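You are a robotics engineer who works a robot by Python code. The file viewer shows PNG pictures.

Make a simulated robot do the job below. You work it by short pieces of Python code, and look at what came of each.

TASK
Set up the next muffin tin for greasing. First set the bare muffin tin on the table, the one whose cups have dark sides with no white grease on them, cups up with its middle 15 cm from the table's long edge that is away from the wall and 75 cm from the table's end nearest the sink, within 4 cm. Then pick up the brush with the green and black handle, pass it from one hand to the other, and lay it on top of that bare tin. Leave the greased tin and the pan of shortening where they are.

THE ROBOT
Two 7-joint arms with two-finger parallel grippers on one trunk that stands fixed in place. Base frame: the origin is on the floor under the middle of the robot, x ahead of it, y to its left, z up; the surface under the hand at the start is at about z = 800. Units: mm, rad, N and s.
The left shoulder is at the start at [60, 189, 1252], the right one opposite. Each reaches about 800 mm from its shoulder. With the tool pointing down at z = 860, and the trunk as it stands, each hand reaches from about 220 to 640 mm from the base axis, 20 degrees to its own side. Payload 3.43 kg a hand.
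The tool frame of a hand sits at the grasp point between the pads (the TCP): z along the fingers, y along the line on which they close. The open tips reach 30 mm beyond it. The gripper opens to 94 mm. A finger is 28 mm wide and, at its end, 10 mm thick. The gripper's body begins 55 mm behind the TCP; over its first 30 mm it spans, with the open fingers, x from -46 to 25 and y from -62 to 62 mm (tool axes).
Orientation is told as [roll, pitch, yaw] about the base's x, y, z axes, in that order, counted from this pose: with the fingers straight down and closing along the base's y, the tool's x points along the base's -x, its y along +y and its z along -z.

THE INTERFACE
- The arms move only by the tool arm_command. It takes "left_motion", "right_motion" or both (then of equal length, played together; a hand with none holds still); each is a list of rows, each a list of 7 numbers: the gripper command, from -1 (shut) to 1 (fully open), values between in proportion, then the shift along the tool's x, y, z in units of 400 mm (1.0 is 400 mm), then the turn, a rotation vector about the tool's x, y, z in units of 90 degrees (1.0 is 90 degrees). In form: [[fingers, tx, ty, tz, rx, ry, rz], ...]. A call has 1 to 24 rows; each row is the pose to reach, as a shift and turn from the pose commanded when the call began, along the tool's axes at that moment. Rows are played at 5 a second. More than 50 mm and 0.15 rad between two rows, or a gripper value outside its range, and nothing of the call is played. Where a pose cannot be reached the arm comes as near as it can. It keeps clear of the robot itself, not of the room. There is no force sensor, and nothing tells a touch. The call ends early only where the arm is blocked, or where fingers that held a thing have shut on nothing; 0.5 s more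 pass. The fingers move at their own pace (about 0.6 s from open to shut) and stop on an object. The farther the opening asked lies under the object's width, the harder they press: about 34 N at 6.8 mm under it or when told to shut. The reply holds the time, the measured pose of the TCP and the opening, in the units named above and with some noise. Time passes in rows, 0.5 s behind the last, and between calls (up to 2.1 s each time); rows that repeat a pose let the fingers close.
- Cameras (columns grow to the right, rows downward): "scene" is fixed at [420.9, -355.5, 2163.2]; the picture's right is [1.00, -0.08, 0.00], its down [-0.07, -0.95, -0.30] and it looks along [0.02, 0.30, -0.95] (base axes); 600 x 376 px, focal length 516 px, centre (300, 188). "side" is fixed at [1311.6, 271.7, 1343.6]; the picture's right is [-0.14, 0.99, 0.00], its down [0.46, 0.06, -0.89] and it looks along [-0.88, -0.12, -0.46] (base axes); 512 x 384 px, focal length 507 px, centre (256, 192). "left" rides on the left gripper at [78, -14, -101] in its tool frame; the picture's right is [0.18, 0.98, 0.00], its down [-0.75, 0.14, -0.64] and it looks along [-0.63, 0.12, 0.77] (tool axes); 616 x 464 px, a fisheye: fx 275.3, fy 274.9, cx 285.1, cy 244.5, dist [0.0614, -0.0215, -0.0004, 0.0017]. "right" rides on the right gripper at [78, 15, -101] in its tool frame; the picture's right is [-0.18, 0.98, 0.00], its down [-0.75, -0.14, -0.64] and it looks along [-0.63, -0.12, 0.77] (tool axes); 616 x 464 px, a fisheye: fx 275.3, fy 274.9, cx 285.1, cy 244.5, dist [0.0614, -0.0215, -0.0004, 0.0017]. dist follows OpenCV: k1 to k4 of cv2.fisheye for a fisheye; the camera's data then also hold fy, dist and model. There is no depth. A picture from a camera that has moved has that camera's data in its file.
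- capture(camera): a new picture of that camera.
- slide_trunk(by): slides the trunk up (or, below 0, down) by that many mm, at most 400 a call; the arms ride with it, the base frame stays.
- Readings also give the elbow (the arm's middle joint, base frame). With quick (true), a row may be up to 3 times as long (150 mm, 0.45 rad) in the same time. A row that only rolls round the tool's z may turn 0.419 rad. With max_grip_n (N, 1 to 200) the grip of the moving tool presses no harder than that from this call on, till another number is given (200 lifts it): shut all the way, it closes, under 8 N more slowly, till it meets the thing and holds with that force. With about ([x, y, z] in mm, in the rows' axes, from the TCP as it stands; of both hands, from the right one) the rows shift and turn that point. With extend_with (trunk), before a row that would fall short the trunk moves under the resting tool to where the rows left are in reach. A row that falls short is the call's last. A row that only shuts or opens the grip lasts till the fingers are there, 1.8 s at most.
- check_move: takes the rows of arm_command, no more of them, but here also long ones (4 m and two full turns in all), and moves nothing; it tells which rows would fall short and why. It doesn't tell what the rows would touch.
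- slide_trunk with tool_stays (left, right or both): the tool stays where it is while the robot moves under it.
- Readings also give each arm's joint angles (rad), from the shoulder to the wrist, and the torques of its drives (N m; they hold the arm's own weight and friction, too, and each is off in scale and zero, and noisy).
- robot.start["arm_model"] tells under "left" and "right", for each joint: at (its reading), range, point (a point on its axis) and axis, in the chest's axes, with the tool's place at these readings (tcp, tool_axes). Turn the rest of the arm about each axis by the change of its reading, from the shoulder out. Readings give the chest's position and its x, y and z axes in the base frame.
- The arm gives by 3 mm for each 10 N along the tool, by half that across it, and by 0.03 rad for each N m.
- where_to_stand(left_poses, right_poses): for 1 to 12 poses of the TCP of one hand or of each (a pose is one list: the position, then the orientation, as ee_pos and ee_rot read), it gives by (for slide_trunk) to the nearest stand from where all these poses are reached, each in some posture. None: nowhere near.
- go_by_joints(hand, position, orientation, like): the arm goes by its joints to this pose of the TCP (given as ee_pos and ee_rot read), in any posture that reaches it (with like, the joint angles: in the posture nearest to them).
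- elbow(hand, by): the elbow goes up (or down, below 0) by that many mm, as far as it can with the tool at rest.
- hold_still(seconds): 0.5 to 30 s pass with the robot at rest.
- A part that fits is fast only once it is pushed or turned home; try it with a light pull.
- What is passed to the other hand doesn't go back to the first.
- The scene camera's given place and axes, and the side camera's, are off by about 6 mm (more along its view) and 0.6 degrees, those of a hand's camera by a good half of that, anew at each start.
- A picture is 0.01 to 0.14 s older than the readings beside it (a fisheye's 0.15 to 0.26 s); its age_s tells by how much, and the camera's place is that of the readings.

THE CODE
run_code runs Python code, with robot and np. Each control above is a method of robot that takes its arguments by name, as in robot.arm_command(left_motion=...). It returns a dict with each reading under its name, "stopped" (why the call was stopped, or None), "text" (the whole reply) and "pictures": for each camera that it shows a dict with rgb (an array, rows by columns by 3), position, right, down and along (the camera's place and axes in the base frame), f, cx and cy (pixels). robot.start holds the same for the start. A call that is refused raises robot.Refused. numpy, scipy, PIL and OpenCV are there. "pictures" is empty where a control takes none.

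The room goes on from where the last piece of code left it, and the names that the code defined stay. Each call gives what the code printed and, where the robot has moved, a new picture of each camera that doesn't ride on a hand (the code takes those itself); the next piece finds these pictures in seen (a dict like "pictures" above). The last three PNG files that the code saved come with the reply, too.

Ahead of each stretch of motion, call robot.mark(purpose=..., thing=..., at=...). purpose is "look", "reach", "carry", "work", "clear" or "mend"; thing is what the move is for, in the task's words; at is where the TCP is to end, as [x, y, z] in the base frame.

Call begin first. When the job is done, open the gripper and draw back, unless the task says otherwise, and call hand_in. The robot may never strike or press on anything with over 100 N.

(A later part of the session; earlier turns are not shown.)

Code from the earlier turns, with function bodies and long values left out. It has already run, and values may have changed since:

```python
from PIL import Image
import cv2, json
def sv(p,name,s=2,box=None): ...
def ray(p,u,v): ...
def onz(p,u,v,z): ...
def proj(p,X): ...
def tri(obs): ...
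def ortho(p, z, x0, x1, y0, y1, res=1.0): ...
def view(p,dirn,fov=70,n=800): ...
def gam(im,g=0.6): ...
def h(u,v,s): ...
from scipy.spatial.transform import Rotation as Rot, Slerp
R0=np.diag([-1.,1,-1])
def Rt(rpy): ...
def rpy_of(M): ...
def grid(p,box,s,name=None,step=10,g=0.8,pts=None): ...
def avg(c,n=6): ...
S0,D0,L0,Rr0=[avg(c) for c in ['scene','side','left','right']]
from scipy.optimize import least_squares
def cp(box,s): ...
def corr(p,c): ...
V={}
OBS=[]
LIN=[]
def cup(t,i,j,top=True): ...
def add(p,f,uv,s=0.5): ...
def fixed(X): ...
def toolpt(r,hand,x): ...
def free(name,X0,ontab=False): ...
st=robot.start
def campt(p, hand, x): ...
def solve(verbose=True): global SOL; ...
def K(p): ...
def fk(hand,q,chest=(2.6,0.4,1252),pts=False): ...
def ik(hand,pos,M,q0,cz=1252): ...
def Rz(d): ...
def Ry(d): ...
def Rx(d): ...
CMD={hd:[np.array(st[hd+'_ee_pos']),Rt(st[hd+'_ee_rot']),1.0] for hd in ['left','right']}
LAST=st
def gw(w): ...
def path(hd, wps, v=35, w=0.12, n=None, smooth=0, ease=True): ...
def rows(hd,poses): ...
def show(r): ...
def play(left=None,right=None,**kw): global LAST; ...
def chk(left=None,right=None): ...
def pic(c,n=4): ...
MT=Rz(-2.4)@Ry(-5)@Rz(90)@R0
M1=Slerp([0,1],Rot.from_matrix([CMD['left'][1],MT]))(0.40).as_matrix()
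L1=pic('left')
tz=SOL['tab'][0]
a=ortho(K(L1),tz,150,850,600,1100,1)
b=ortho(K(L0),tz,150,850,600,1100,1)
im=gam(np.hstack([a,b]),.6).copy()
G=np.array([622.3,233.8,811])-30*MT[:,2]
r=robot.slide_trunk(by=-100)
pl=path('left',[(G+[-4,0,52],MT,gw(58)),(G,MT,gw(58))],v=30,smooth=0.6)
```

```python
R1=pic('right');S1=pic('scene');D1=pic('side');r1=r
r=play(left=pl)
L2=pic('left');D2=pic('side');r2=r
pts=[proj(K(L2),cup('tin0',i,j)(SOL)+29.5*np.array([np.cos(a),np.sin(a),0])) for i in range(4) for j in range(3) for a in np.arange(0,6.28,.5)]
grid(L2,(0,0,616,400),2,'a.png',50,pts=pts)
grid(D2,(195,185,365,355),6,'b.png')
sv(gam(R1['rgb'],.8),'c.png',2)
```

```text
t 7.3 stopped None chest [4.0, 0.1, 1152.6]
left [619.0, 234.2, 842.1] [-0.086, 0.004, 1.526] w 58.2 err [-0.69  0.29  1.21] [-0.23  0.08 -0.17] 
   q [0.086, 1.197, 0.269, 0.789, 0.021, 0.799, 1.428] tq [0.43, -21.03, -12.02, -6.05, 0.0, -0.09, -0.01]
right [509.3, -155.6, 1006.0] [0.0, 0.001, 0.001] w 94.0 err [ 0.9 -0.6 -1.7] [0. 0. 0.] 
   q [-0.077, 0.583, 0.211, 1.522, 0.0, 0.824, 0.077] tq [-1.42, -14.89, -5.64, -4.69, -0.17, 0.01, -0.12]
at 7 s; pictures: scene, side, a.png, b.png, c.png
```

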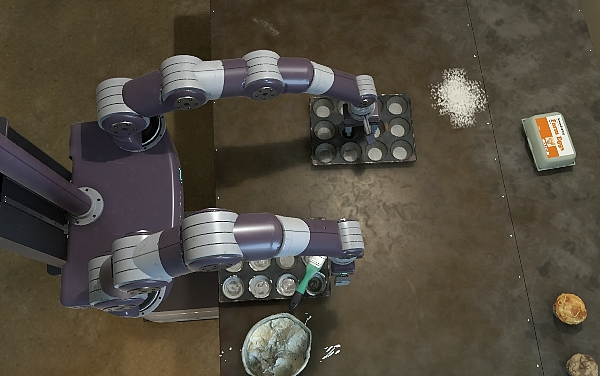

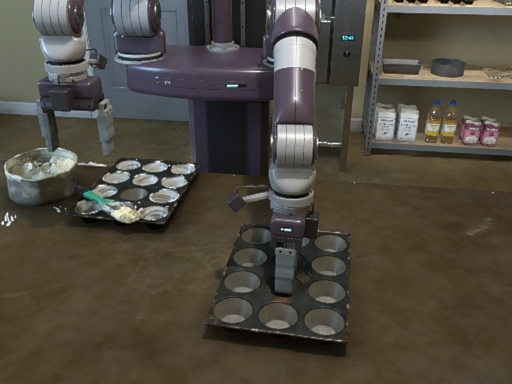

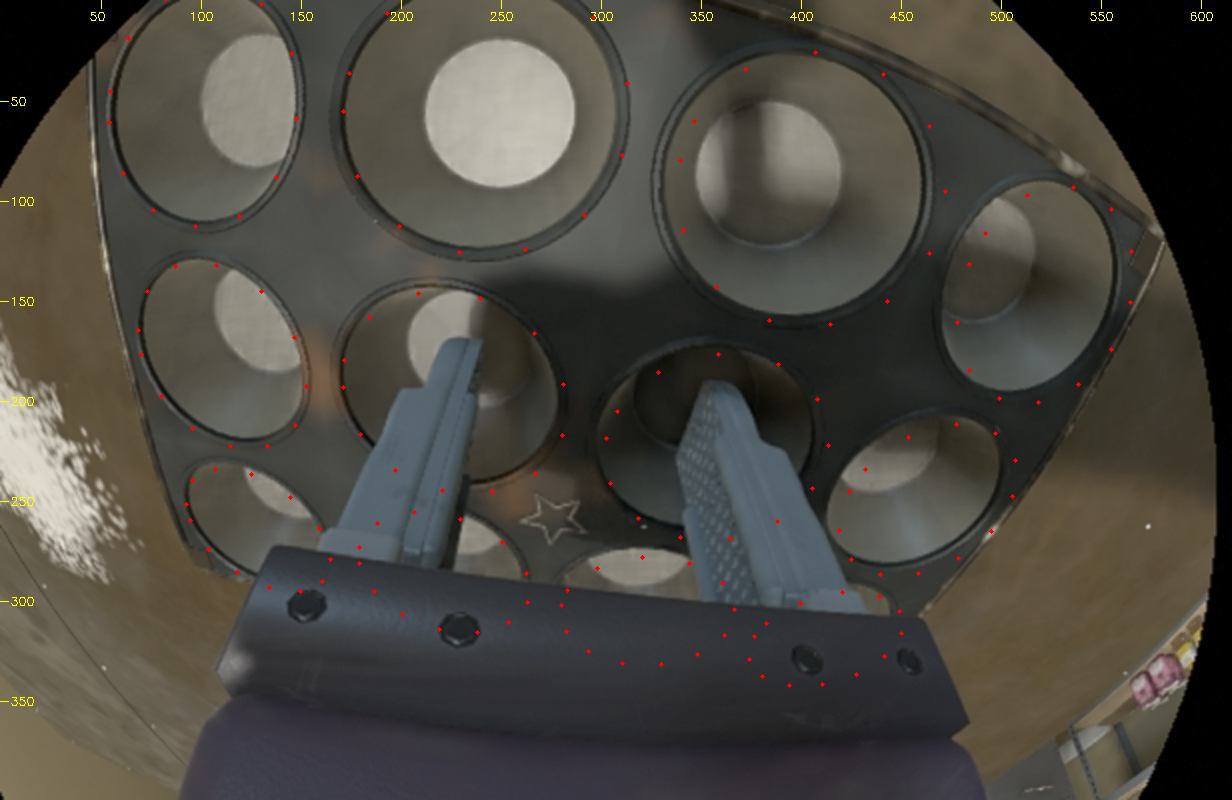

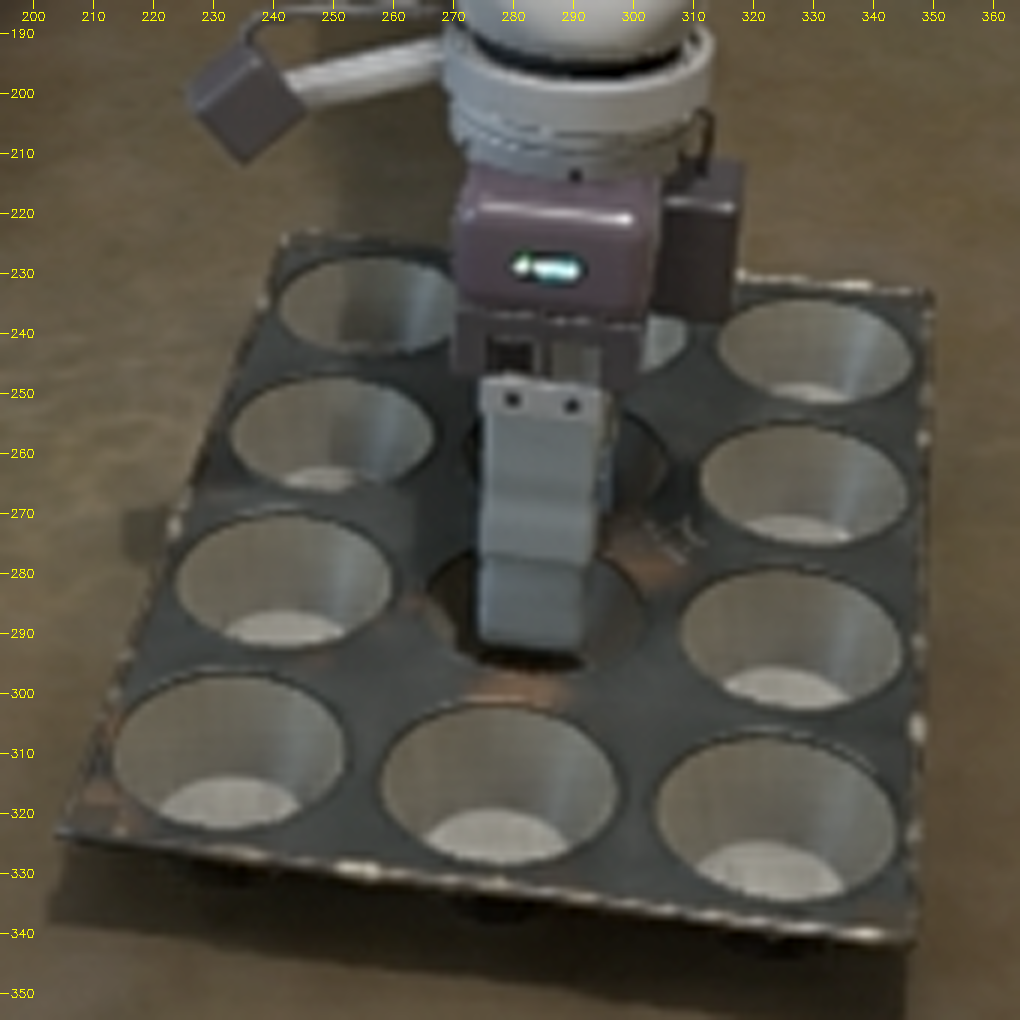

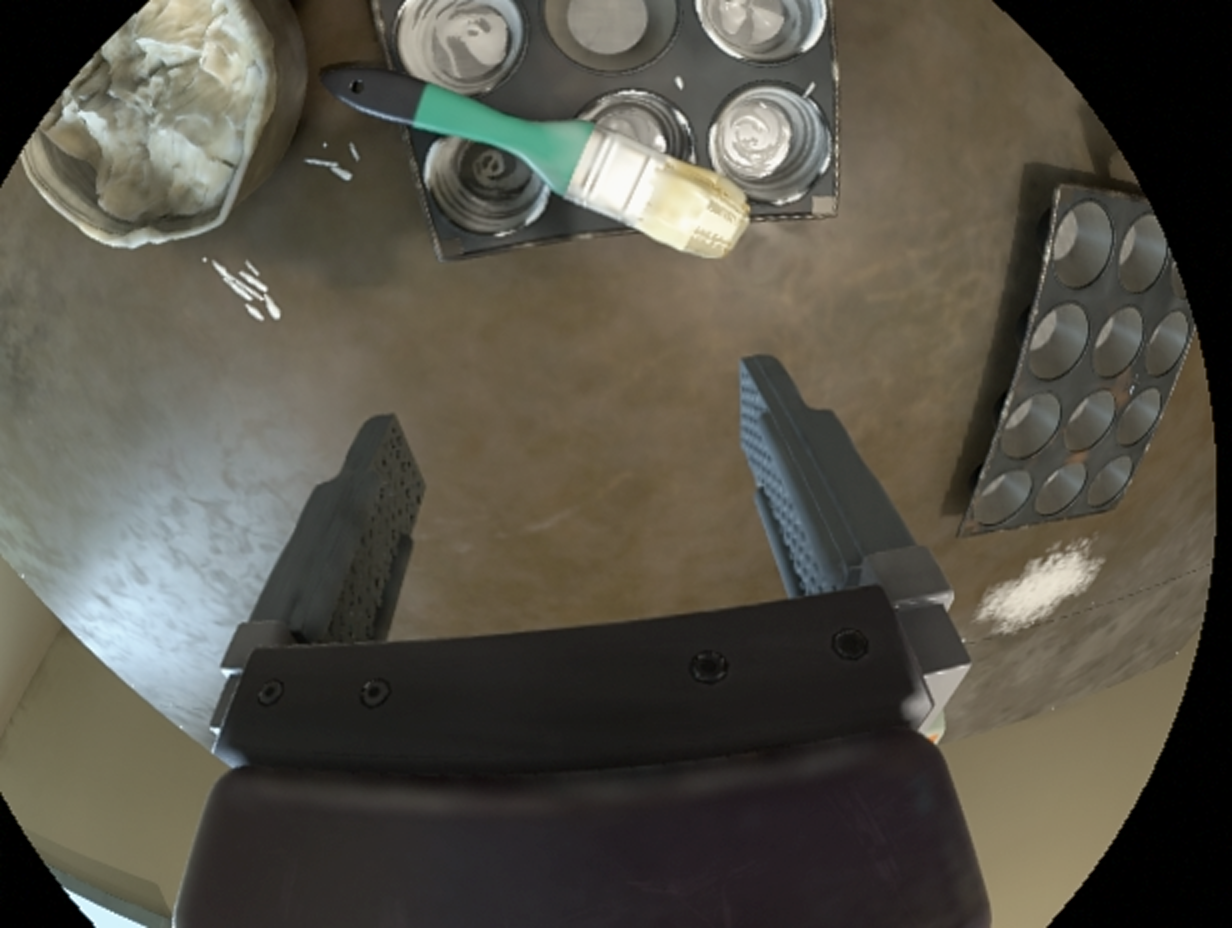

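```python
def cupfit(p,pts,z):
    # centre pixel of a circle from rim points (2x picture)
    q=K(p);X=np.array([onz(q,*h(u,v,2),z)[:2] for u,v in pts])
    o=least_squares(lambda c:np.linalg.norm(X-c[:2],axis=1)-c[2],[*X.mean(0),30])
    print(o.x,np.abs(o.fun).max().round(2))
    return proj(q,[*o.x[:2],z])
zt=826.8
for (i,j),pts in {(2,0):[(343,110),(380,207),(478,249),(585,205),(618,105),(595,20)],(1,0):[(668,170),(700,265),(805,316),(895,275),(926,200),(895,100),(795,53),(705,85)],
 (3,0):[(113,110),(140,190),(205,222),(275,178),(299,100),(275,15)],(3,1):[(142,320),(160,385),(248,440),(304,380),(270,295),(200,258)],
 (0,0):[(941,305),(1008,392),(1085,345),(1116,255),(1047,179),(975,220)],(0,1):[(827,520),(888,564),(970,520),(1001,460),(945,415),(865,450)],
 (2,1):[(341,380),(375,440),(490,481),(561,400),(520,320),(432,285)],(1,1):[(597,440),(630,505),(715,344),(815,430),(640,370),(785,370)]}.items():
    add(L2,cup('tin0',i,j),cupfit(L2,pts,zt),1.0)
add(L2,free('cr2',0,True),h(1148,526,2),.8)
c=cp((195,185),6)
for x,uv in [((14,-38,29),(480,647)),((-14,-38,29),(582,652))]: add(D2,fixed(toolpt(r2,'left',x)),c(*uv),.8)
add(D2,lambda v:toolpt(r2,'left',v['led']),c(523,265))
for (i,j),uv in {(0,0):(1084,244),(1,0):(1060,343),(2,0):(1032,426),(3,0):(1005,499),(1,1):(1120,343),(2,1):(1091,421),(3,1):(1061,489),(2,2):(1139,417),(3,2):(1110,481)}.items(): add(R1,cup('tin0',i,j),h(*uv,2),.8)
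c=cp((180,0),7)
f=free('hole',[410,-220,838]);add(Rr0,f,c(183,303));add(R1,f,h(356,87,2))
f=free('spot',[410,-90,828]);add(Rr0,f,c(1018,302));add(R1,f,h(679,83,2));add(L0,f,h(60,314,2),1)
solve()
grid(R1,(150,20,390,140),6,'a.png')
a=grid(D1,(65,175,155,235),12);b=grid(S0,(280,235,340,320),8);b=np.pad(b,((0,40),(0,0),(0,0)))
Image.fromarray(np.hstack([a,b])).save('b.png')
```

```text
[655.07 163.46  28.87] 0.9
[587.52 166.5   28.16] 0.85
[723.03 160.6   28.79] 0.15
[726.01 227.46  28.36] 0.24
[521.47 169.27  27.64] 1.3
[524.84 235.33  27.24] 1.77
[657.78 229.83  28.28] 0.87
[590.8  232.48  28.04] 0.3
scene [ 1.64 -6.29 -3.71  0.17 -0.76  0.29] +- [3.05 4.77 2.77 0.19 0.13 0.12]
side [-0.91  3.19 -1.5  -0.17  0.47  0.03] +- [1.95 2.36 1.61 0.14 0.12 0.08]
left [-3.89  2.12 -0.75  0.   -0.05 -0.04] +- [0.57 0.55 0.71 0.11 0.1  0.1 ]
right [ 0.05 -6.36  0.33  0.09 -0.12 -0.36] +- [0.58 0.57 0.97 0.13 0.11 0.09]
tin0 [623.84 233.59  -2.45] +- [0.41 0.38 0.11]
tg [70.13 68.83 28.57] +- [0.15 0.18 0.83]
tab [796.78 199.56 971.66  -0.07] +- [1.03 2.08 4.32 0.17]
led [  6.69 -49.96 -88.91] +- [0.77 1.78 1.51]
cr1 [205.43 365.52] +- [0.8  0.74]
cr2 [340.41 244.14] +- [0.6  0.57]
cr3 [211.04 682.62] +- [1.13 1.58]
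gcup [ 386.47 -116.52  826.34] +- [1.02 0.85 1.31]
hole [ 396.46 -232.7   841.11] +- [1.23 2.65 7.97]
spot [426.26 -91.59 828.79] +- [0.68 0.58 2.02]
rms 0.746728285396734 big [(89, np.float64(2.9)), (92, np.float64(3.1)), (93, np.float64(-3.5)), (130, np.float64(-2.5))] 110
at 7 s; pictures: a.png, b.png
```

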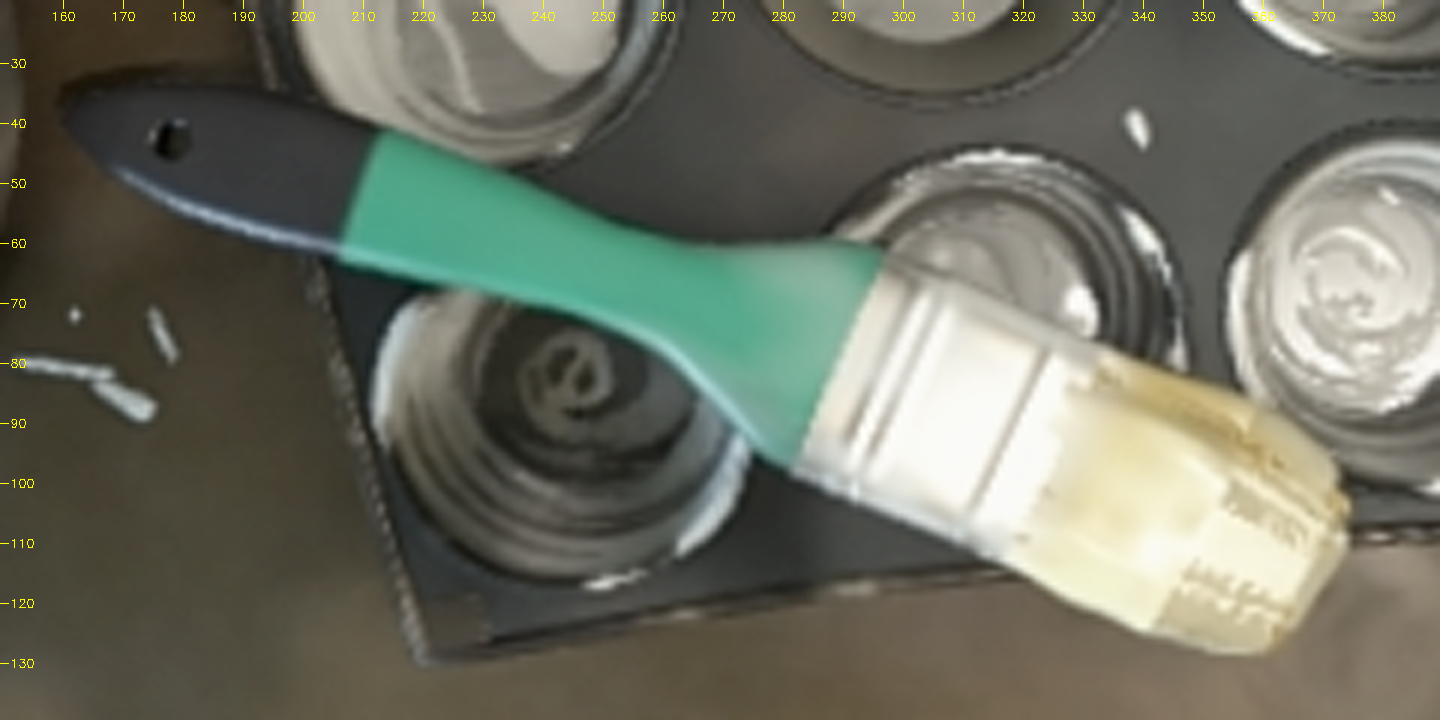

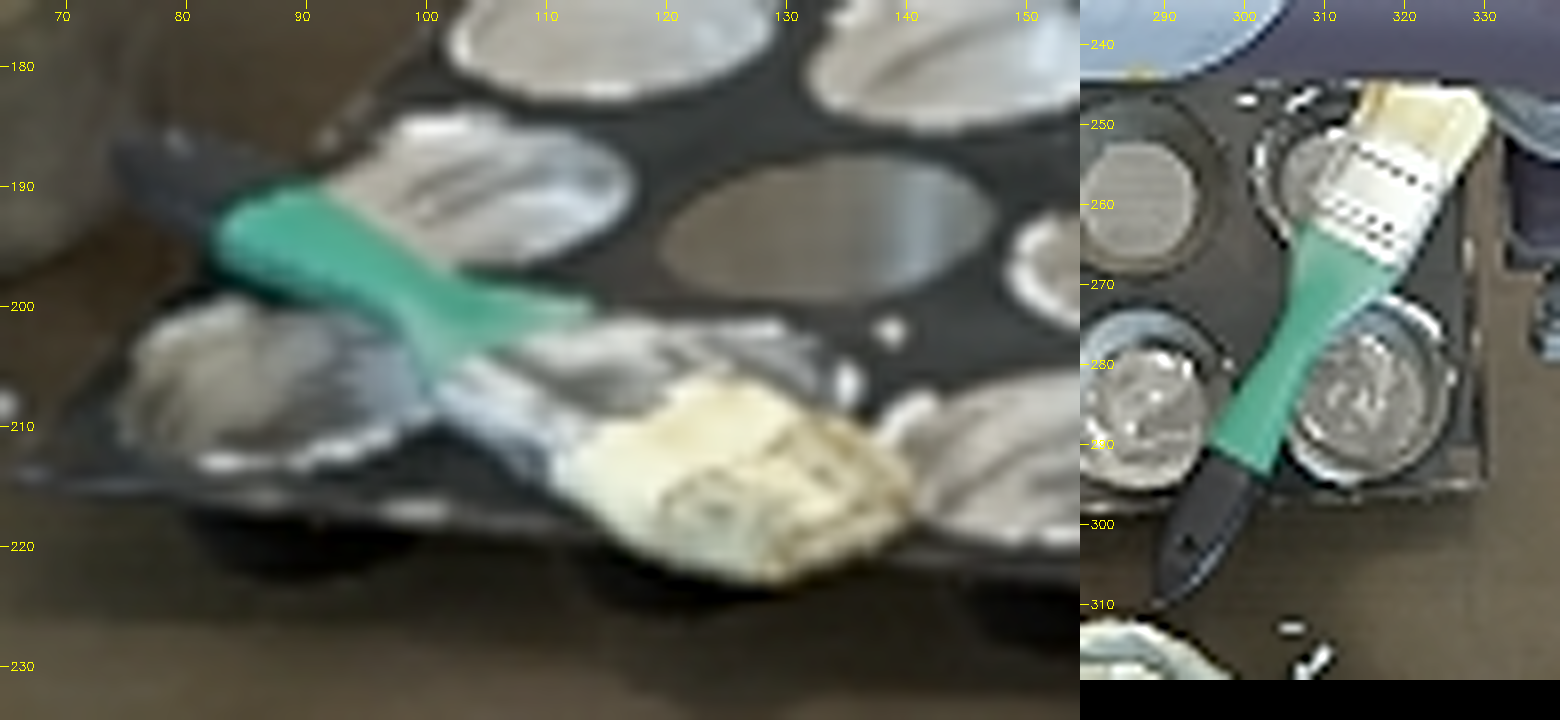

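```python
G2=G+[2,-0.8,-5.5]
robot.mark(purpose='reach',thing='bare muffin tin',at=G2.round().tolist())
r=play(left=[(G2,MT,gw(58)),(G2,MT,-1),(G2,MT,-1)])
L3=pic('left');r3=r
sv(gam(L3['rgb'],.7),'a.png',2)
```

```text
t 8.5 stopped None chest [1.1, 0.6, 1152.1]
left [621.8, 234.8, 839.2] [-0.088, 0.001, 1.525] w 34.5 err [0.11 1.69 3.81] [-0.06 -0.04 -0.22] 
   q [0.084, 1.225, 0.253, 0.763, 0.014, 0.813, 1.433] tq [-1.0, -16.01, -9.84, -5.34, 0.4, -0.23, 0.04]
right [508.9, -155.6, 1006.0] [0.0, 0.001, 0.001] w 94.0 err [ 0.5 -0.6 -1.7] [0. 0. 0.] 
   q [-0.077, 0.585, 0.211, 1.52, 0.0, 0.826, 0.077] tq [-1.49, -15.9, -5.56, -4.44, -0.17, -0.06, -0.1]
at 9 s; pictures: scene, side, a.png
```

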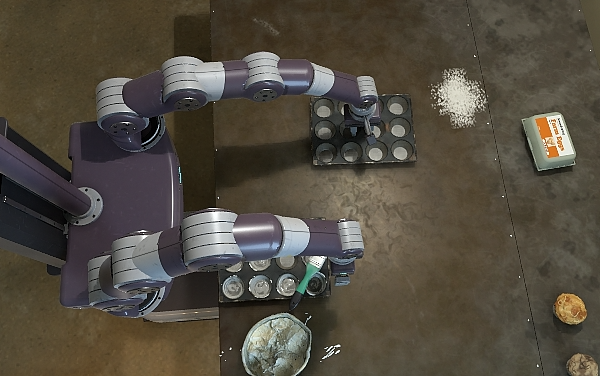

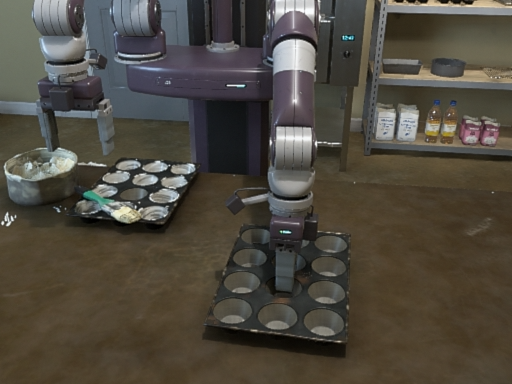

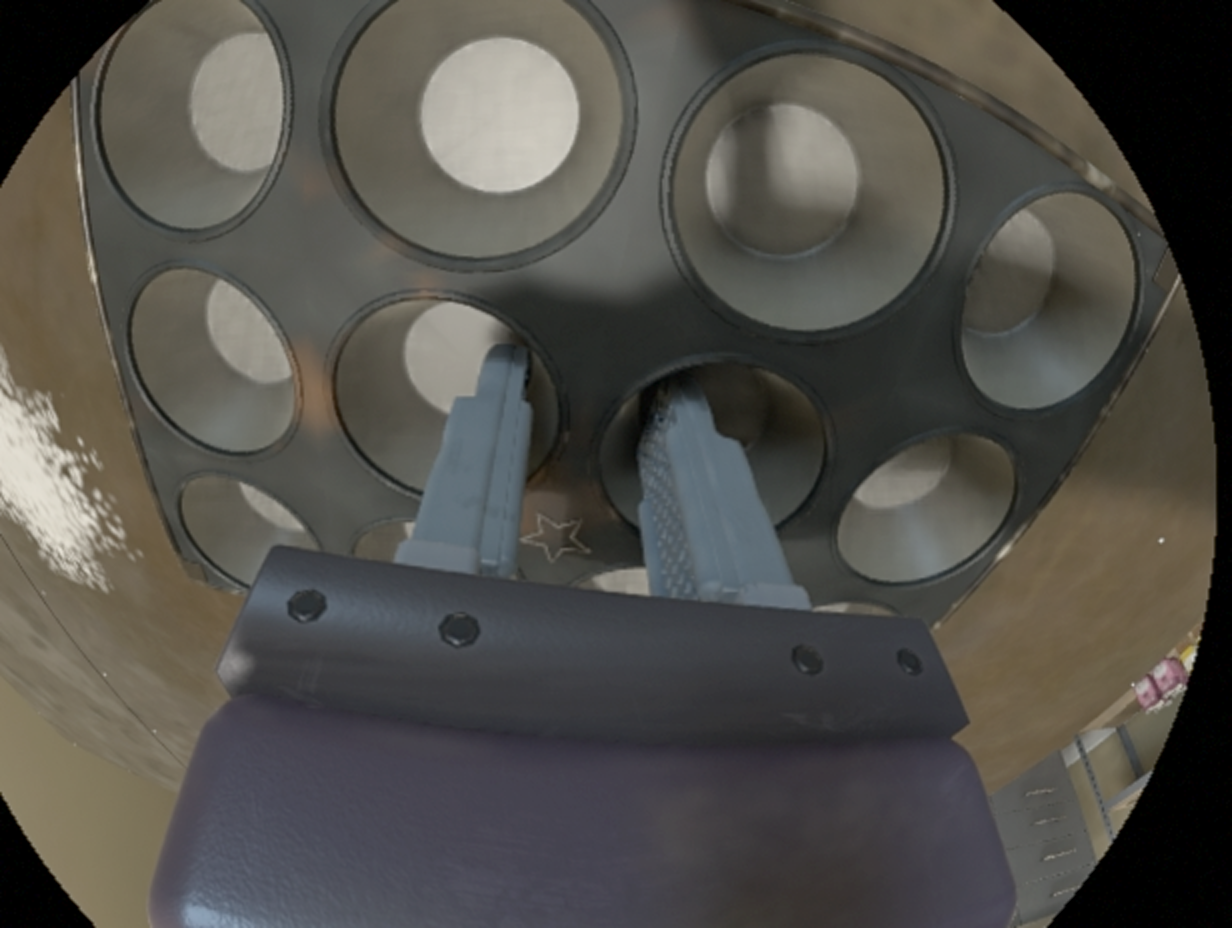

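```python
T=np.array([350.5,216,0])-np.array([623.8,233.6,0])+np.array([621.8,234.0,838.5])
robot.mark(purpose='carry',thing='bare muffin tin',at=T.round().tolist())
r=play(left=path('left',[(G2+[-2,0,18],MT,-1),(G2+[-25,-1,36],MT,-1)],v=16,smooth=.5))
L4=pic('left');r4=r;D4=pic('side')
sv(gam(L4['rgb'],.7),'a.png',2);grid(D4,(185,165,375,355),5,'b.png')
```

```text
t 9.6 stopped stopped in row 5 (left hand): the held thing left the tool; the commanded pose is now the measured one chest [3.3, 1.2, 1151.8]
left [599.1, 231.2, 870.1] [-0.09, 0.001, 1.527] w 0.0 err [ 2.41 -0.91 -1.29] [-0.06 -0.15 -0.11] 
   q [0.082, 1.018, 0.349, 0.948, 0.016, 0.738, 1.435] tq [0.62, -18.87, -12.36, -6.39, 0.04, -0.03, -0.01]
right [509.6, -154.4, 1005.6] [0.0, 0.001, 0.001] w 94.0 err [ 1.2  0.6 -2.1] [0. 0. 0.] 
   q [-0.077, 0.585, 0.211, 1.52, 0.0, 0.826, 0.077] tq [-1.47, -15.22, -5.66, -4.68, -0.16, -0.07, -0.1]
time_s: 9.6
left_ee_pos: [599.1, 231.2, 870.1]
left_ee_rot: [-0.09, 0.001, 1.527]
left_width: 0.0
left_joint angles: [0.082, 1.018, 0.349, 0.948, 0.016, 0.738, 1.435]
left_joint torques: [0.62, -18.87, -12.36, -6.39, 0.04, -0.03, -0.01]
left_elbow: [353.2, 212.6, 1236.0]
right_ee_pos: [509.6, -154.4, 1005.6]
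right_ee_rot: [0.0, 0.001, 0.001]
right_width: 94.0
right_joint angles: [-0.077, 0.585, 0.211, 1.52, 0.0, 0.826, 0.077]
right_joint torques: [-1.47, -15.22, -5.66, -4.68, -0.16, -0.07, -0.1]
right_elbow: [285.4, -171.1, 1371.3]
left joints allow a turn about the tool's z of: [4.363, -1.571]
trunk travel left (down, up): [-724.0, 266.0]
chest position: [3.3, 1.2, 1151.8]
chest axes: [[1.0, -0.0001, -0.0024], [0.0001, 1.0, -0.0002], [0.0024, 0.0002, 1.0]]
stopped in row 5 (left hand): the held thing left the tool; the commanded pose is now the measured one
at 10 s; pictures: scene, side, a.png, b.png
```

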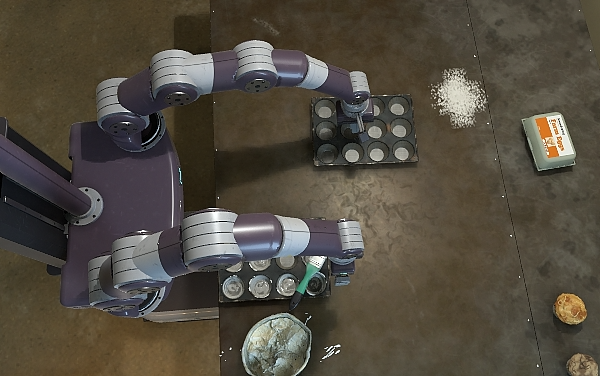

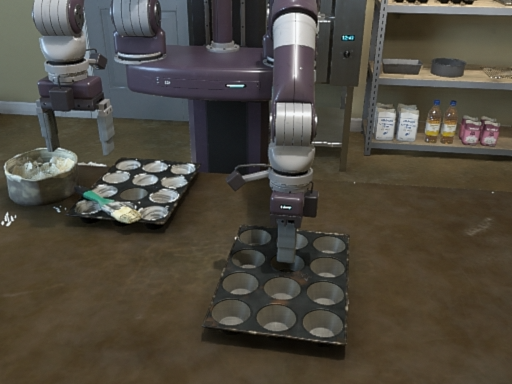

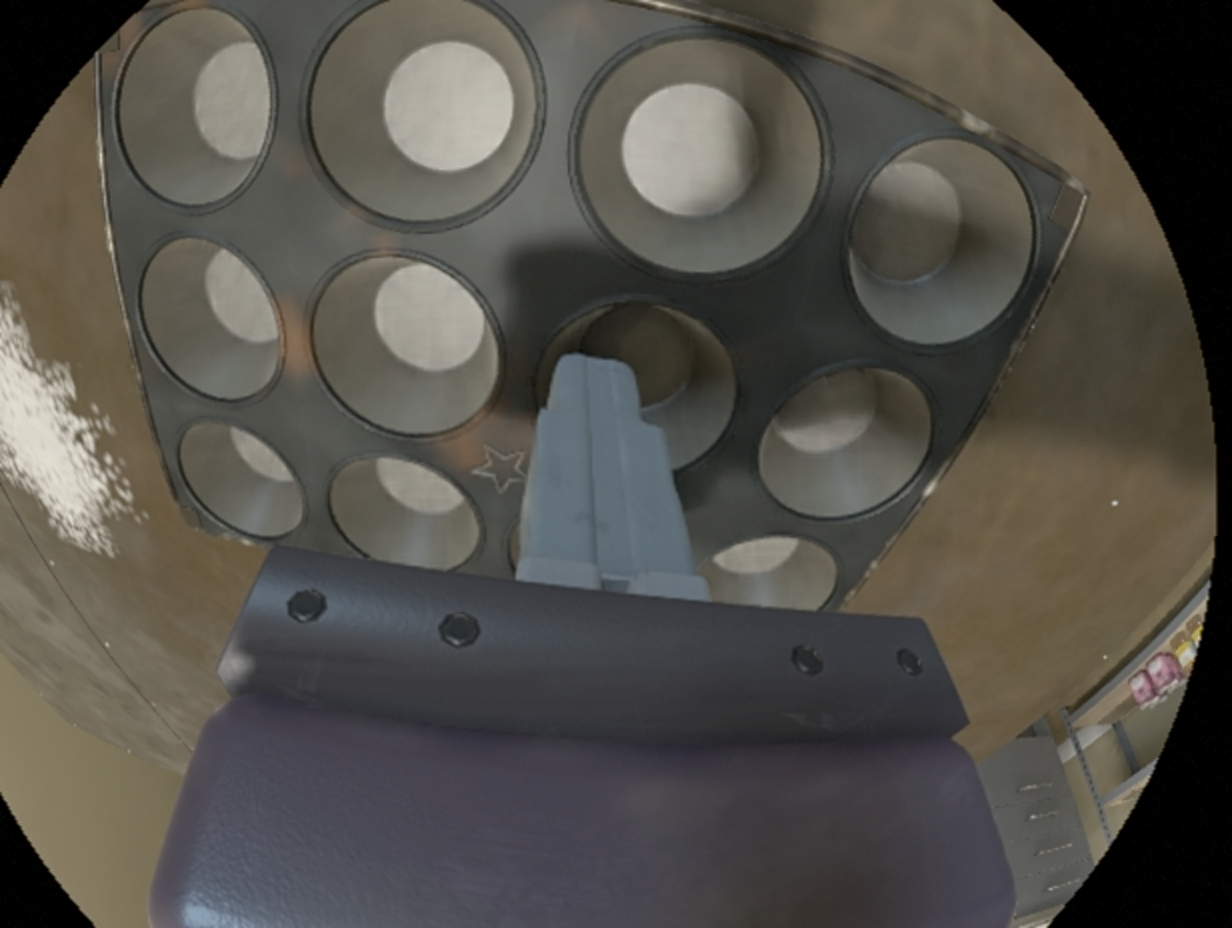

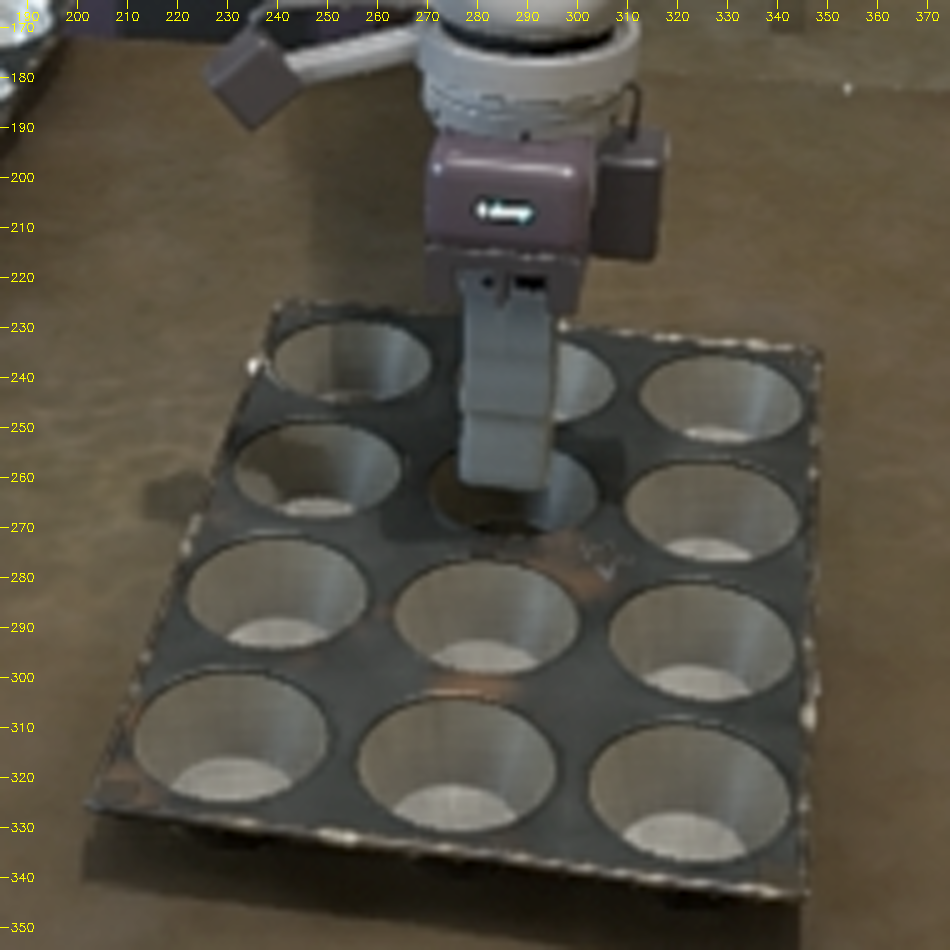

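```python
def sync(hd,r=None):
    r=r or LAST; CMD[hd][0]=np.array(r[hd+'_ee_pos']);CMD[hd][1]=Rt(r[hd+'_ee_rot'])
sync('left')
V['tin1']=(np.array([628,231,-3.]),None)
for (i,j),pts in {(2,0):[(311,105),(345,188),(420,223),(500,185),(535,100),(500,15)],(1,0):[(581,150),(615,235),(710,273),(790,238),(822,160),(790,80),(690,38),(615,72)],
 (3,0):[(119,110),(140,175),(197,207),(250,172),(272,95),(245,25),(195,8),(140,42)],(3,1):[(142,300),(165,365),(228,400),(280,340),(255,270),(195,237)],
 (0,0):[(850,250),(875,320),(930,343),(1000,312),(1034,230),(1005,162),(945,138),(880,170)],(0,1):[(760,462),(829,518),(905,485),(931,425),(865,368),(790,400)],
 (2,1):[(314,335),(345,405),(420,435),(498,360),(465,285),(395,255)]}.items():
    add(L4,cup('tin1',i,j),cupfit(L4,pts,825),1.0)
add(L4,free('cr2',0,True),h(1115,503,2),.8);add(L4,free('cr1',0,True),h(1105,657,2),.8)
c=cp((185,165),5)
for (i,j),uv in {(0,0):(351,361),(0,2):(722,398),(1,0):(317,469),(1,2):(713,510),(2,0):(278,591),(2,1):(486,615),(2,2):(702,642),(3,0):(231,735),(3,1):(457,763),(3,2):(690,791)}.items(): add(D4,cup('tin1',i,j),c(*uv))
# let the visible finger tip length be free
V['tipz']=(np.array([0.]),np.array([3.]))
for k,(p,f,uv,s) in enumerate(OBS):
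    if f.__qualname__.startswith('fixed'):
        X=f(None);OBS[k]=(p,(lambda X:lambda v:X+[0,0,v['tipz'][0]])(X),uv,s)
solve()
print(cup('tin1',1,1)(SOL))
```

```text
[656.52 161.34  31.01] 0.87
[582.35 164.79  30.86] 0.44
[730.72 159.    30.92] 0.62
[733.62 231.64  31.08] 0.55
[508.31 167.22  30.85] 0.46
[510.89 240.64  30.54] 0.32
[659.4  234.39  31.04] 0.48
scene [ 2.46 -6.94 -3.52  0.17 -0.81  0.25] +- [3.1  4.9  3.03 0.2  0.13 0.12]
side [ 1.71  2.06  1.36 -0.11  0.33 -0.04] +- [1.88 2.64 1.61 0.14 0.11 0.08]
left [-3.73  2.38 -0.59  0.07 -0.09 -0.06] +- [0.53 1.18 1.44 0.1  0.09 0.1 ]
right [-0.04 -5.59 -0.92  0.08 -0.08 -0.45] +- [0.58 1.24 1.58 0.13 0.11 0.09]
tin0 [622.9  233.48  -2.31] +- [0.41 0.37 0.11]
tg [70.3  68.72 26.64] +- [0.15 0.18 0.83]
tab [800.2  201.1  961.31  -0.11] +- [1.98 2.09 4.13 0.17]
led [  6.54 -49.84 -91.26] +- [0.79 1.8  2.21]
cr1 [206.22 364.08] +- [0.77 0.71]
cr2 [340.14 243.79] +- [0.56 0.54]
cr3 [212.18 678.19] +- [1.08 1.5 ]
gcup [ 386.05 -116.28  827.95] +- [1.01 0.83 2.17]
hole [ 396.32 -233.05  842.19] +- [1.23 2.65 8.13]
spot [425.95 -91.59 829.15] +- [0.67 0.58 2.58]
tin1 [624.06 232.1   -2.55] +- [0.52 0.43 0.19]
tipz [1.25] +- [1.75]
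rms 1.4773664103072681 big [(85, np.float64(2.9)), (88, np.float64(5.7)), (89, np.float64(5.7)), (89, np.float64(2.8)), (91, np.float64(3.0)), (92, np.float64(6.1)), (92, np.float64(5.0)), (111, np.float64(-6.6)), (112, np.float64(3.6)), (113, np.float64(-4.3)), (114, np.float64(-9.2)), (115, np.float64(-6.9)), (115, np.float64(-5.4)), (116, np.float64(-4.4)), (117, np.float64(-7.1)), (117, np.float64(-5.1)), (118, np.float64(-4.2)), (118, np.float64(-3.1))] 129
[588.94 233.67 826.84]
at 10 s; pictures: none, as the robot has not moved
```

```python
r=robot.capture(camera='left');print(r['text'],r['pictures']['left']['age_s'],L4['age_s'],L2['age_s'])
L5=pic('left');D5=pic('side');S5=pic('scene')
print(L5['position'],L4['position'],np.abs(L5['rgb'].astype(int)-L4['rgb']).mean())
sv(gam(L5['rgb'],.7),'a.png',2)
```

```text
taken 0.243 0.243 0.253
[600.7 153.8 971.6] [600.7 153.8 971.6] 1.0947191278549038
at 10 s; pictures: a.png
```

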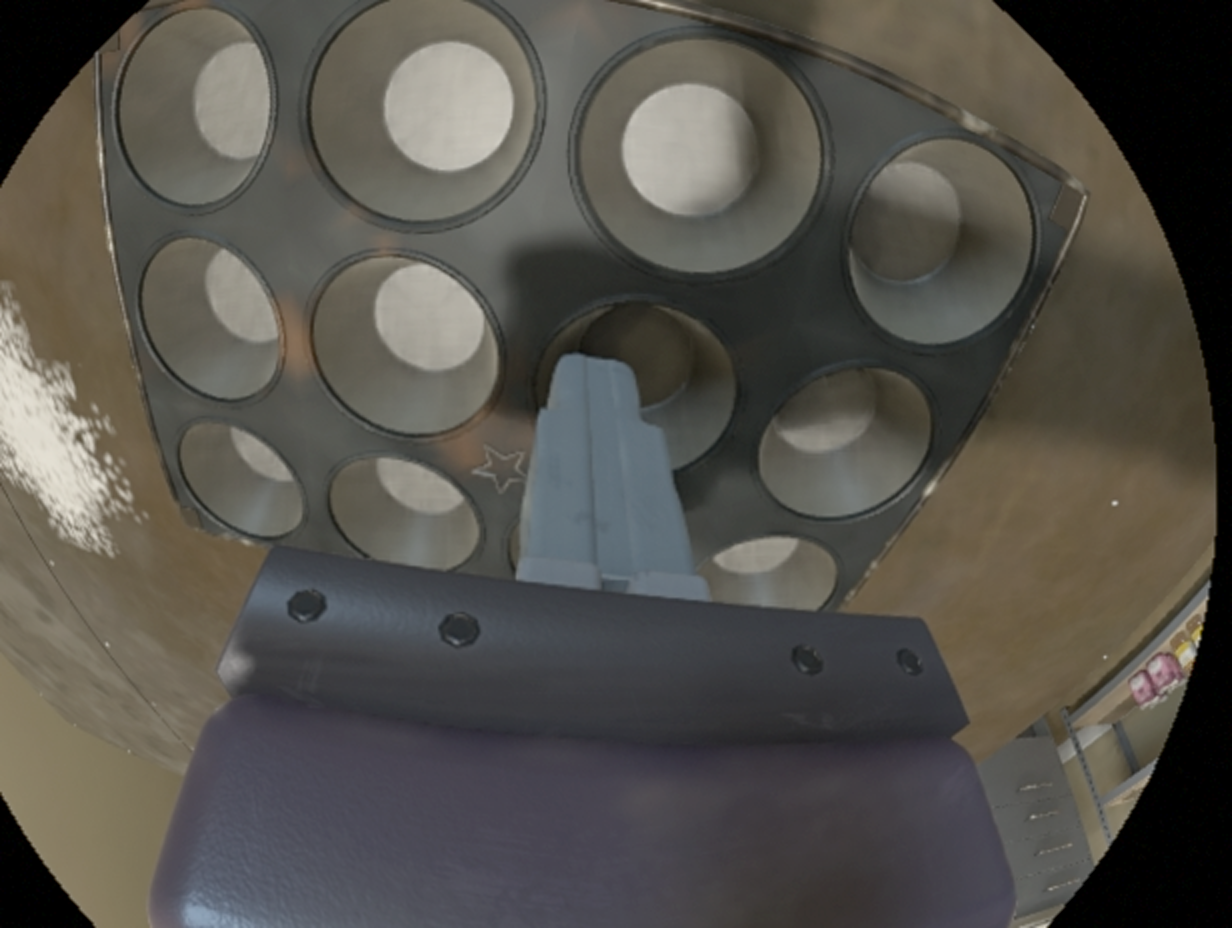

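```python
V['dL2']=(np.zeros(3),np.array([2,2,8.]));V['dL4']=(np.zeros(3),np.array([10,2,10.]));V['dL1']=(np.zeros(3),np.array([3,1,1.]));V['dR1']=(np.zeros(3),np.array([1,1,3.]))
for k,(p,f,uv,s) in enumerate(OBS):
    for q,n in [(L2,'dL2'),(L4,'dL4'),(L1,'dL1'),(R1,'dR1')]:
        if p is q: OBS[k]=(p,(lambda f,n:lambda v:f(v)-v[n])(f,n),uv,s)
OBS[:]=[o for o in OBS if o[0] is not D2]
solve()
print(cup('tin1',1,1)(SOL))
def ring(p,t,r=29.3): return [proj(K(p),cup(t,i,j)(SOL)+r*np.array([np.cos(a),np.sin(a),0])) for i in range(4) for j in range(3) for a in np.arange(0,6.28,.785)]
grid(S5,(295,80,435,180),8,'a.png',pts=ring(S5,'tin1'))
```

```text
scene [-0.97 -4.97  0.75  0.28 -0.69  0.24] +- [4.   4.66 3.69 0.19 0.16 0.13]
side [ 1.07  0.11  0.92 -0.23  0.37 -0.05] +- [2.24 2.57 1.99 0.13 0.13 0.09]
left [-4.25  1.42 -0.05 -0.15  0.03  0.  ] +- [0.56 1.19 1.48 0.13 0.11 0.11]
right [-0.17 -5.16 -0.94  0.2   0.01 -0.4 ] +- [0.62 1.25 1.62 0.15 0.13 0.1 ]
tin0 [622.16 233.89  -2.42] +- [0.73 0.61 0.13]
tg [69.96 68.63 28.16] +- [0.18 0.18 0.69]
tab [799.64 200.81 968.31  -0.06] +- [1.97 2.35 4.27 0.18]
led [  8.08 -48.5  -86.96] +- [1.36 2.11 4.87]
cr1 [207.24 364.34] +- [0.98 0.83]
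cr2 [341.07 244.18] +- [0.7  0.59]
cr3 [212.58 679.22] +- [1.36 1.75]
gcup [ 386.07 -115.57  827.45] +- [1.07 0.86 2.18]
hole [ 395.78 -233.09  839.76] +- [ 1.45  3.36 11.47]
spot [425.6  -90.75 828.37] +- [0.81 0.7  2.63]
tin1 [627.49 231.59  -2.24] +- [0.86 0.67 0.16]
tipz [1.35] +- [1.75]
dL2 [-2.09  0.04  4.1 ] +- [0.91 0.73 0.83]
dL4 [ 6.2   0.09 -5.17] +- [1.02 0.75 0.82]
dL1 [ 0.44  0.03 -0.73] +- [0.55 0.48 0.61]
dR1 [-0.25  0.31 -0.5 ] +- [0.47 0.61 0.78]
rms 0.47837807597803683 big [] 126
[592.54 232.96 827.8 ]
at 10 s; pictures: a.png
```

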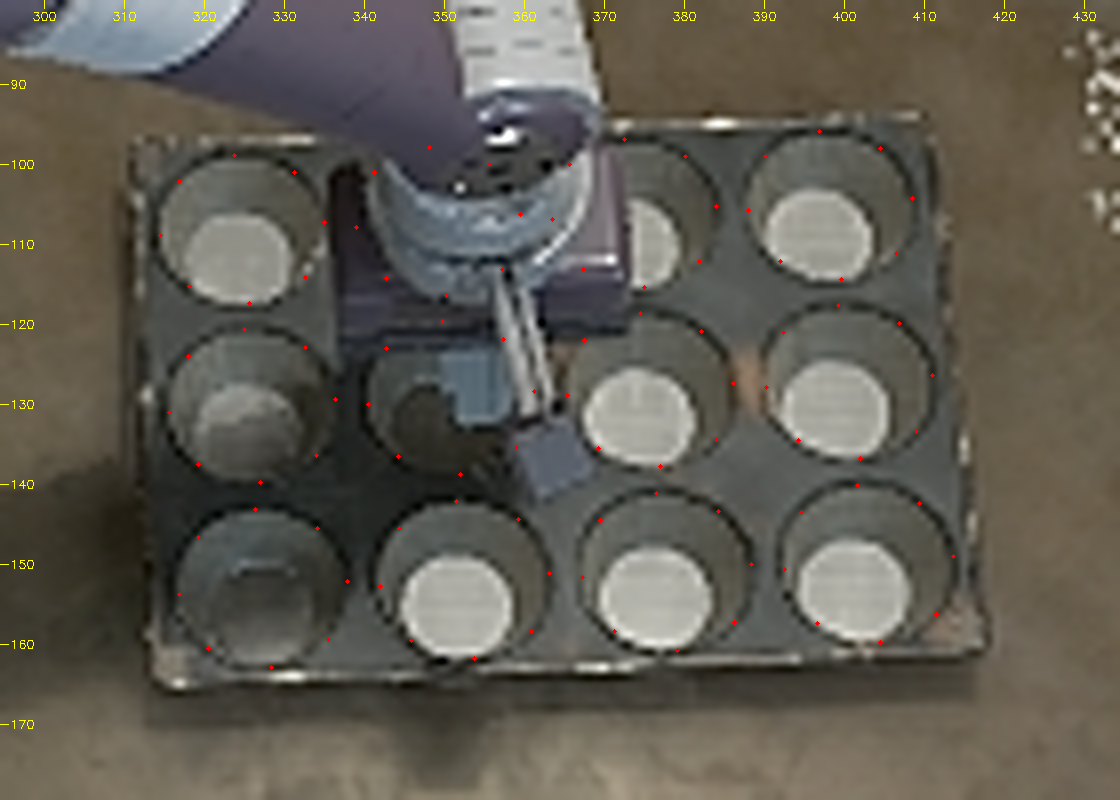

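```python
MV=Rz(89)@R0
A=np.array([591.5,233,810.5])-30*MT[:,2]
B=np.array([309.5,213.5,810.5])-30*MV[:,2]
p1=path('left',[(A,MT,-1)],v=15,n=3)
keep=CMD['left'];CMD['left']=list(p1[-1])
p2=path('left',[(B,MV,-1)],v=20)
CMD['left']=keep
print(len(p1+p2));chk(left=p1+p2)
robot.mark(purpose='mend',thing='bare muffin tin',at=B.round().tolist())
r=play(left=p1+p2)
S6=pic('scene');D6=pic('side');L6=pic('left')
grid(S6,(195,85,335,185),8,'a.png');grid(D6,(225,130,375,250),8,'b.png');sv(gam(L6['rgb'],.7),'c.png',2)
```

```text
20
every row is in reach
t 14.0 stopped None chest [2.3, 0.4, 1150.6]
left [308.7, 213.5, 840.7] [0.0, -0.001, 1.554] w 0.0 err [-0.8  0.   0.2] [ 0.06 -0.    0.04] 
   q [0.098, 0.284, 0.983, 1.847, -0.058, 0.026, 1.515] tq [0.49, -8.69, -5.98, -0.32, -0.01, 0.45, -0.01]
right [509.7, -154.7, 1005.5] [0.0, 0.001, 0.001] w 94.0 err [ 1.3  0.3 -2.2] [0. 0. 0.] 
   q [-0.077, 0.593, 0.188, 1.531, 0.0, 0.829, 0.077] tq [-1.49, -15.79, -5.46, -4.36, -0.17, -0.11, -0.11]
at 14 s; pictures: scene, side, a.png, b.png, c.png
```

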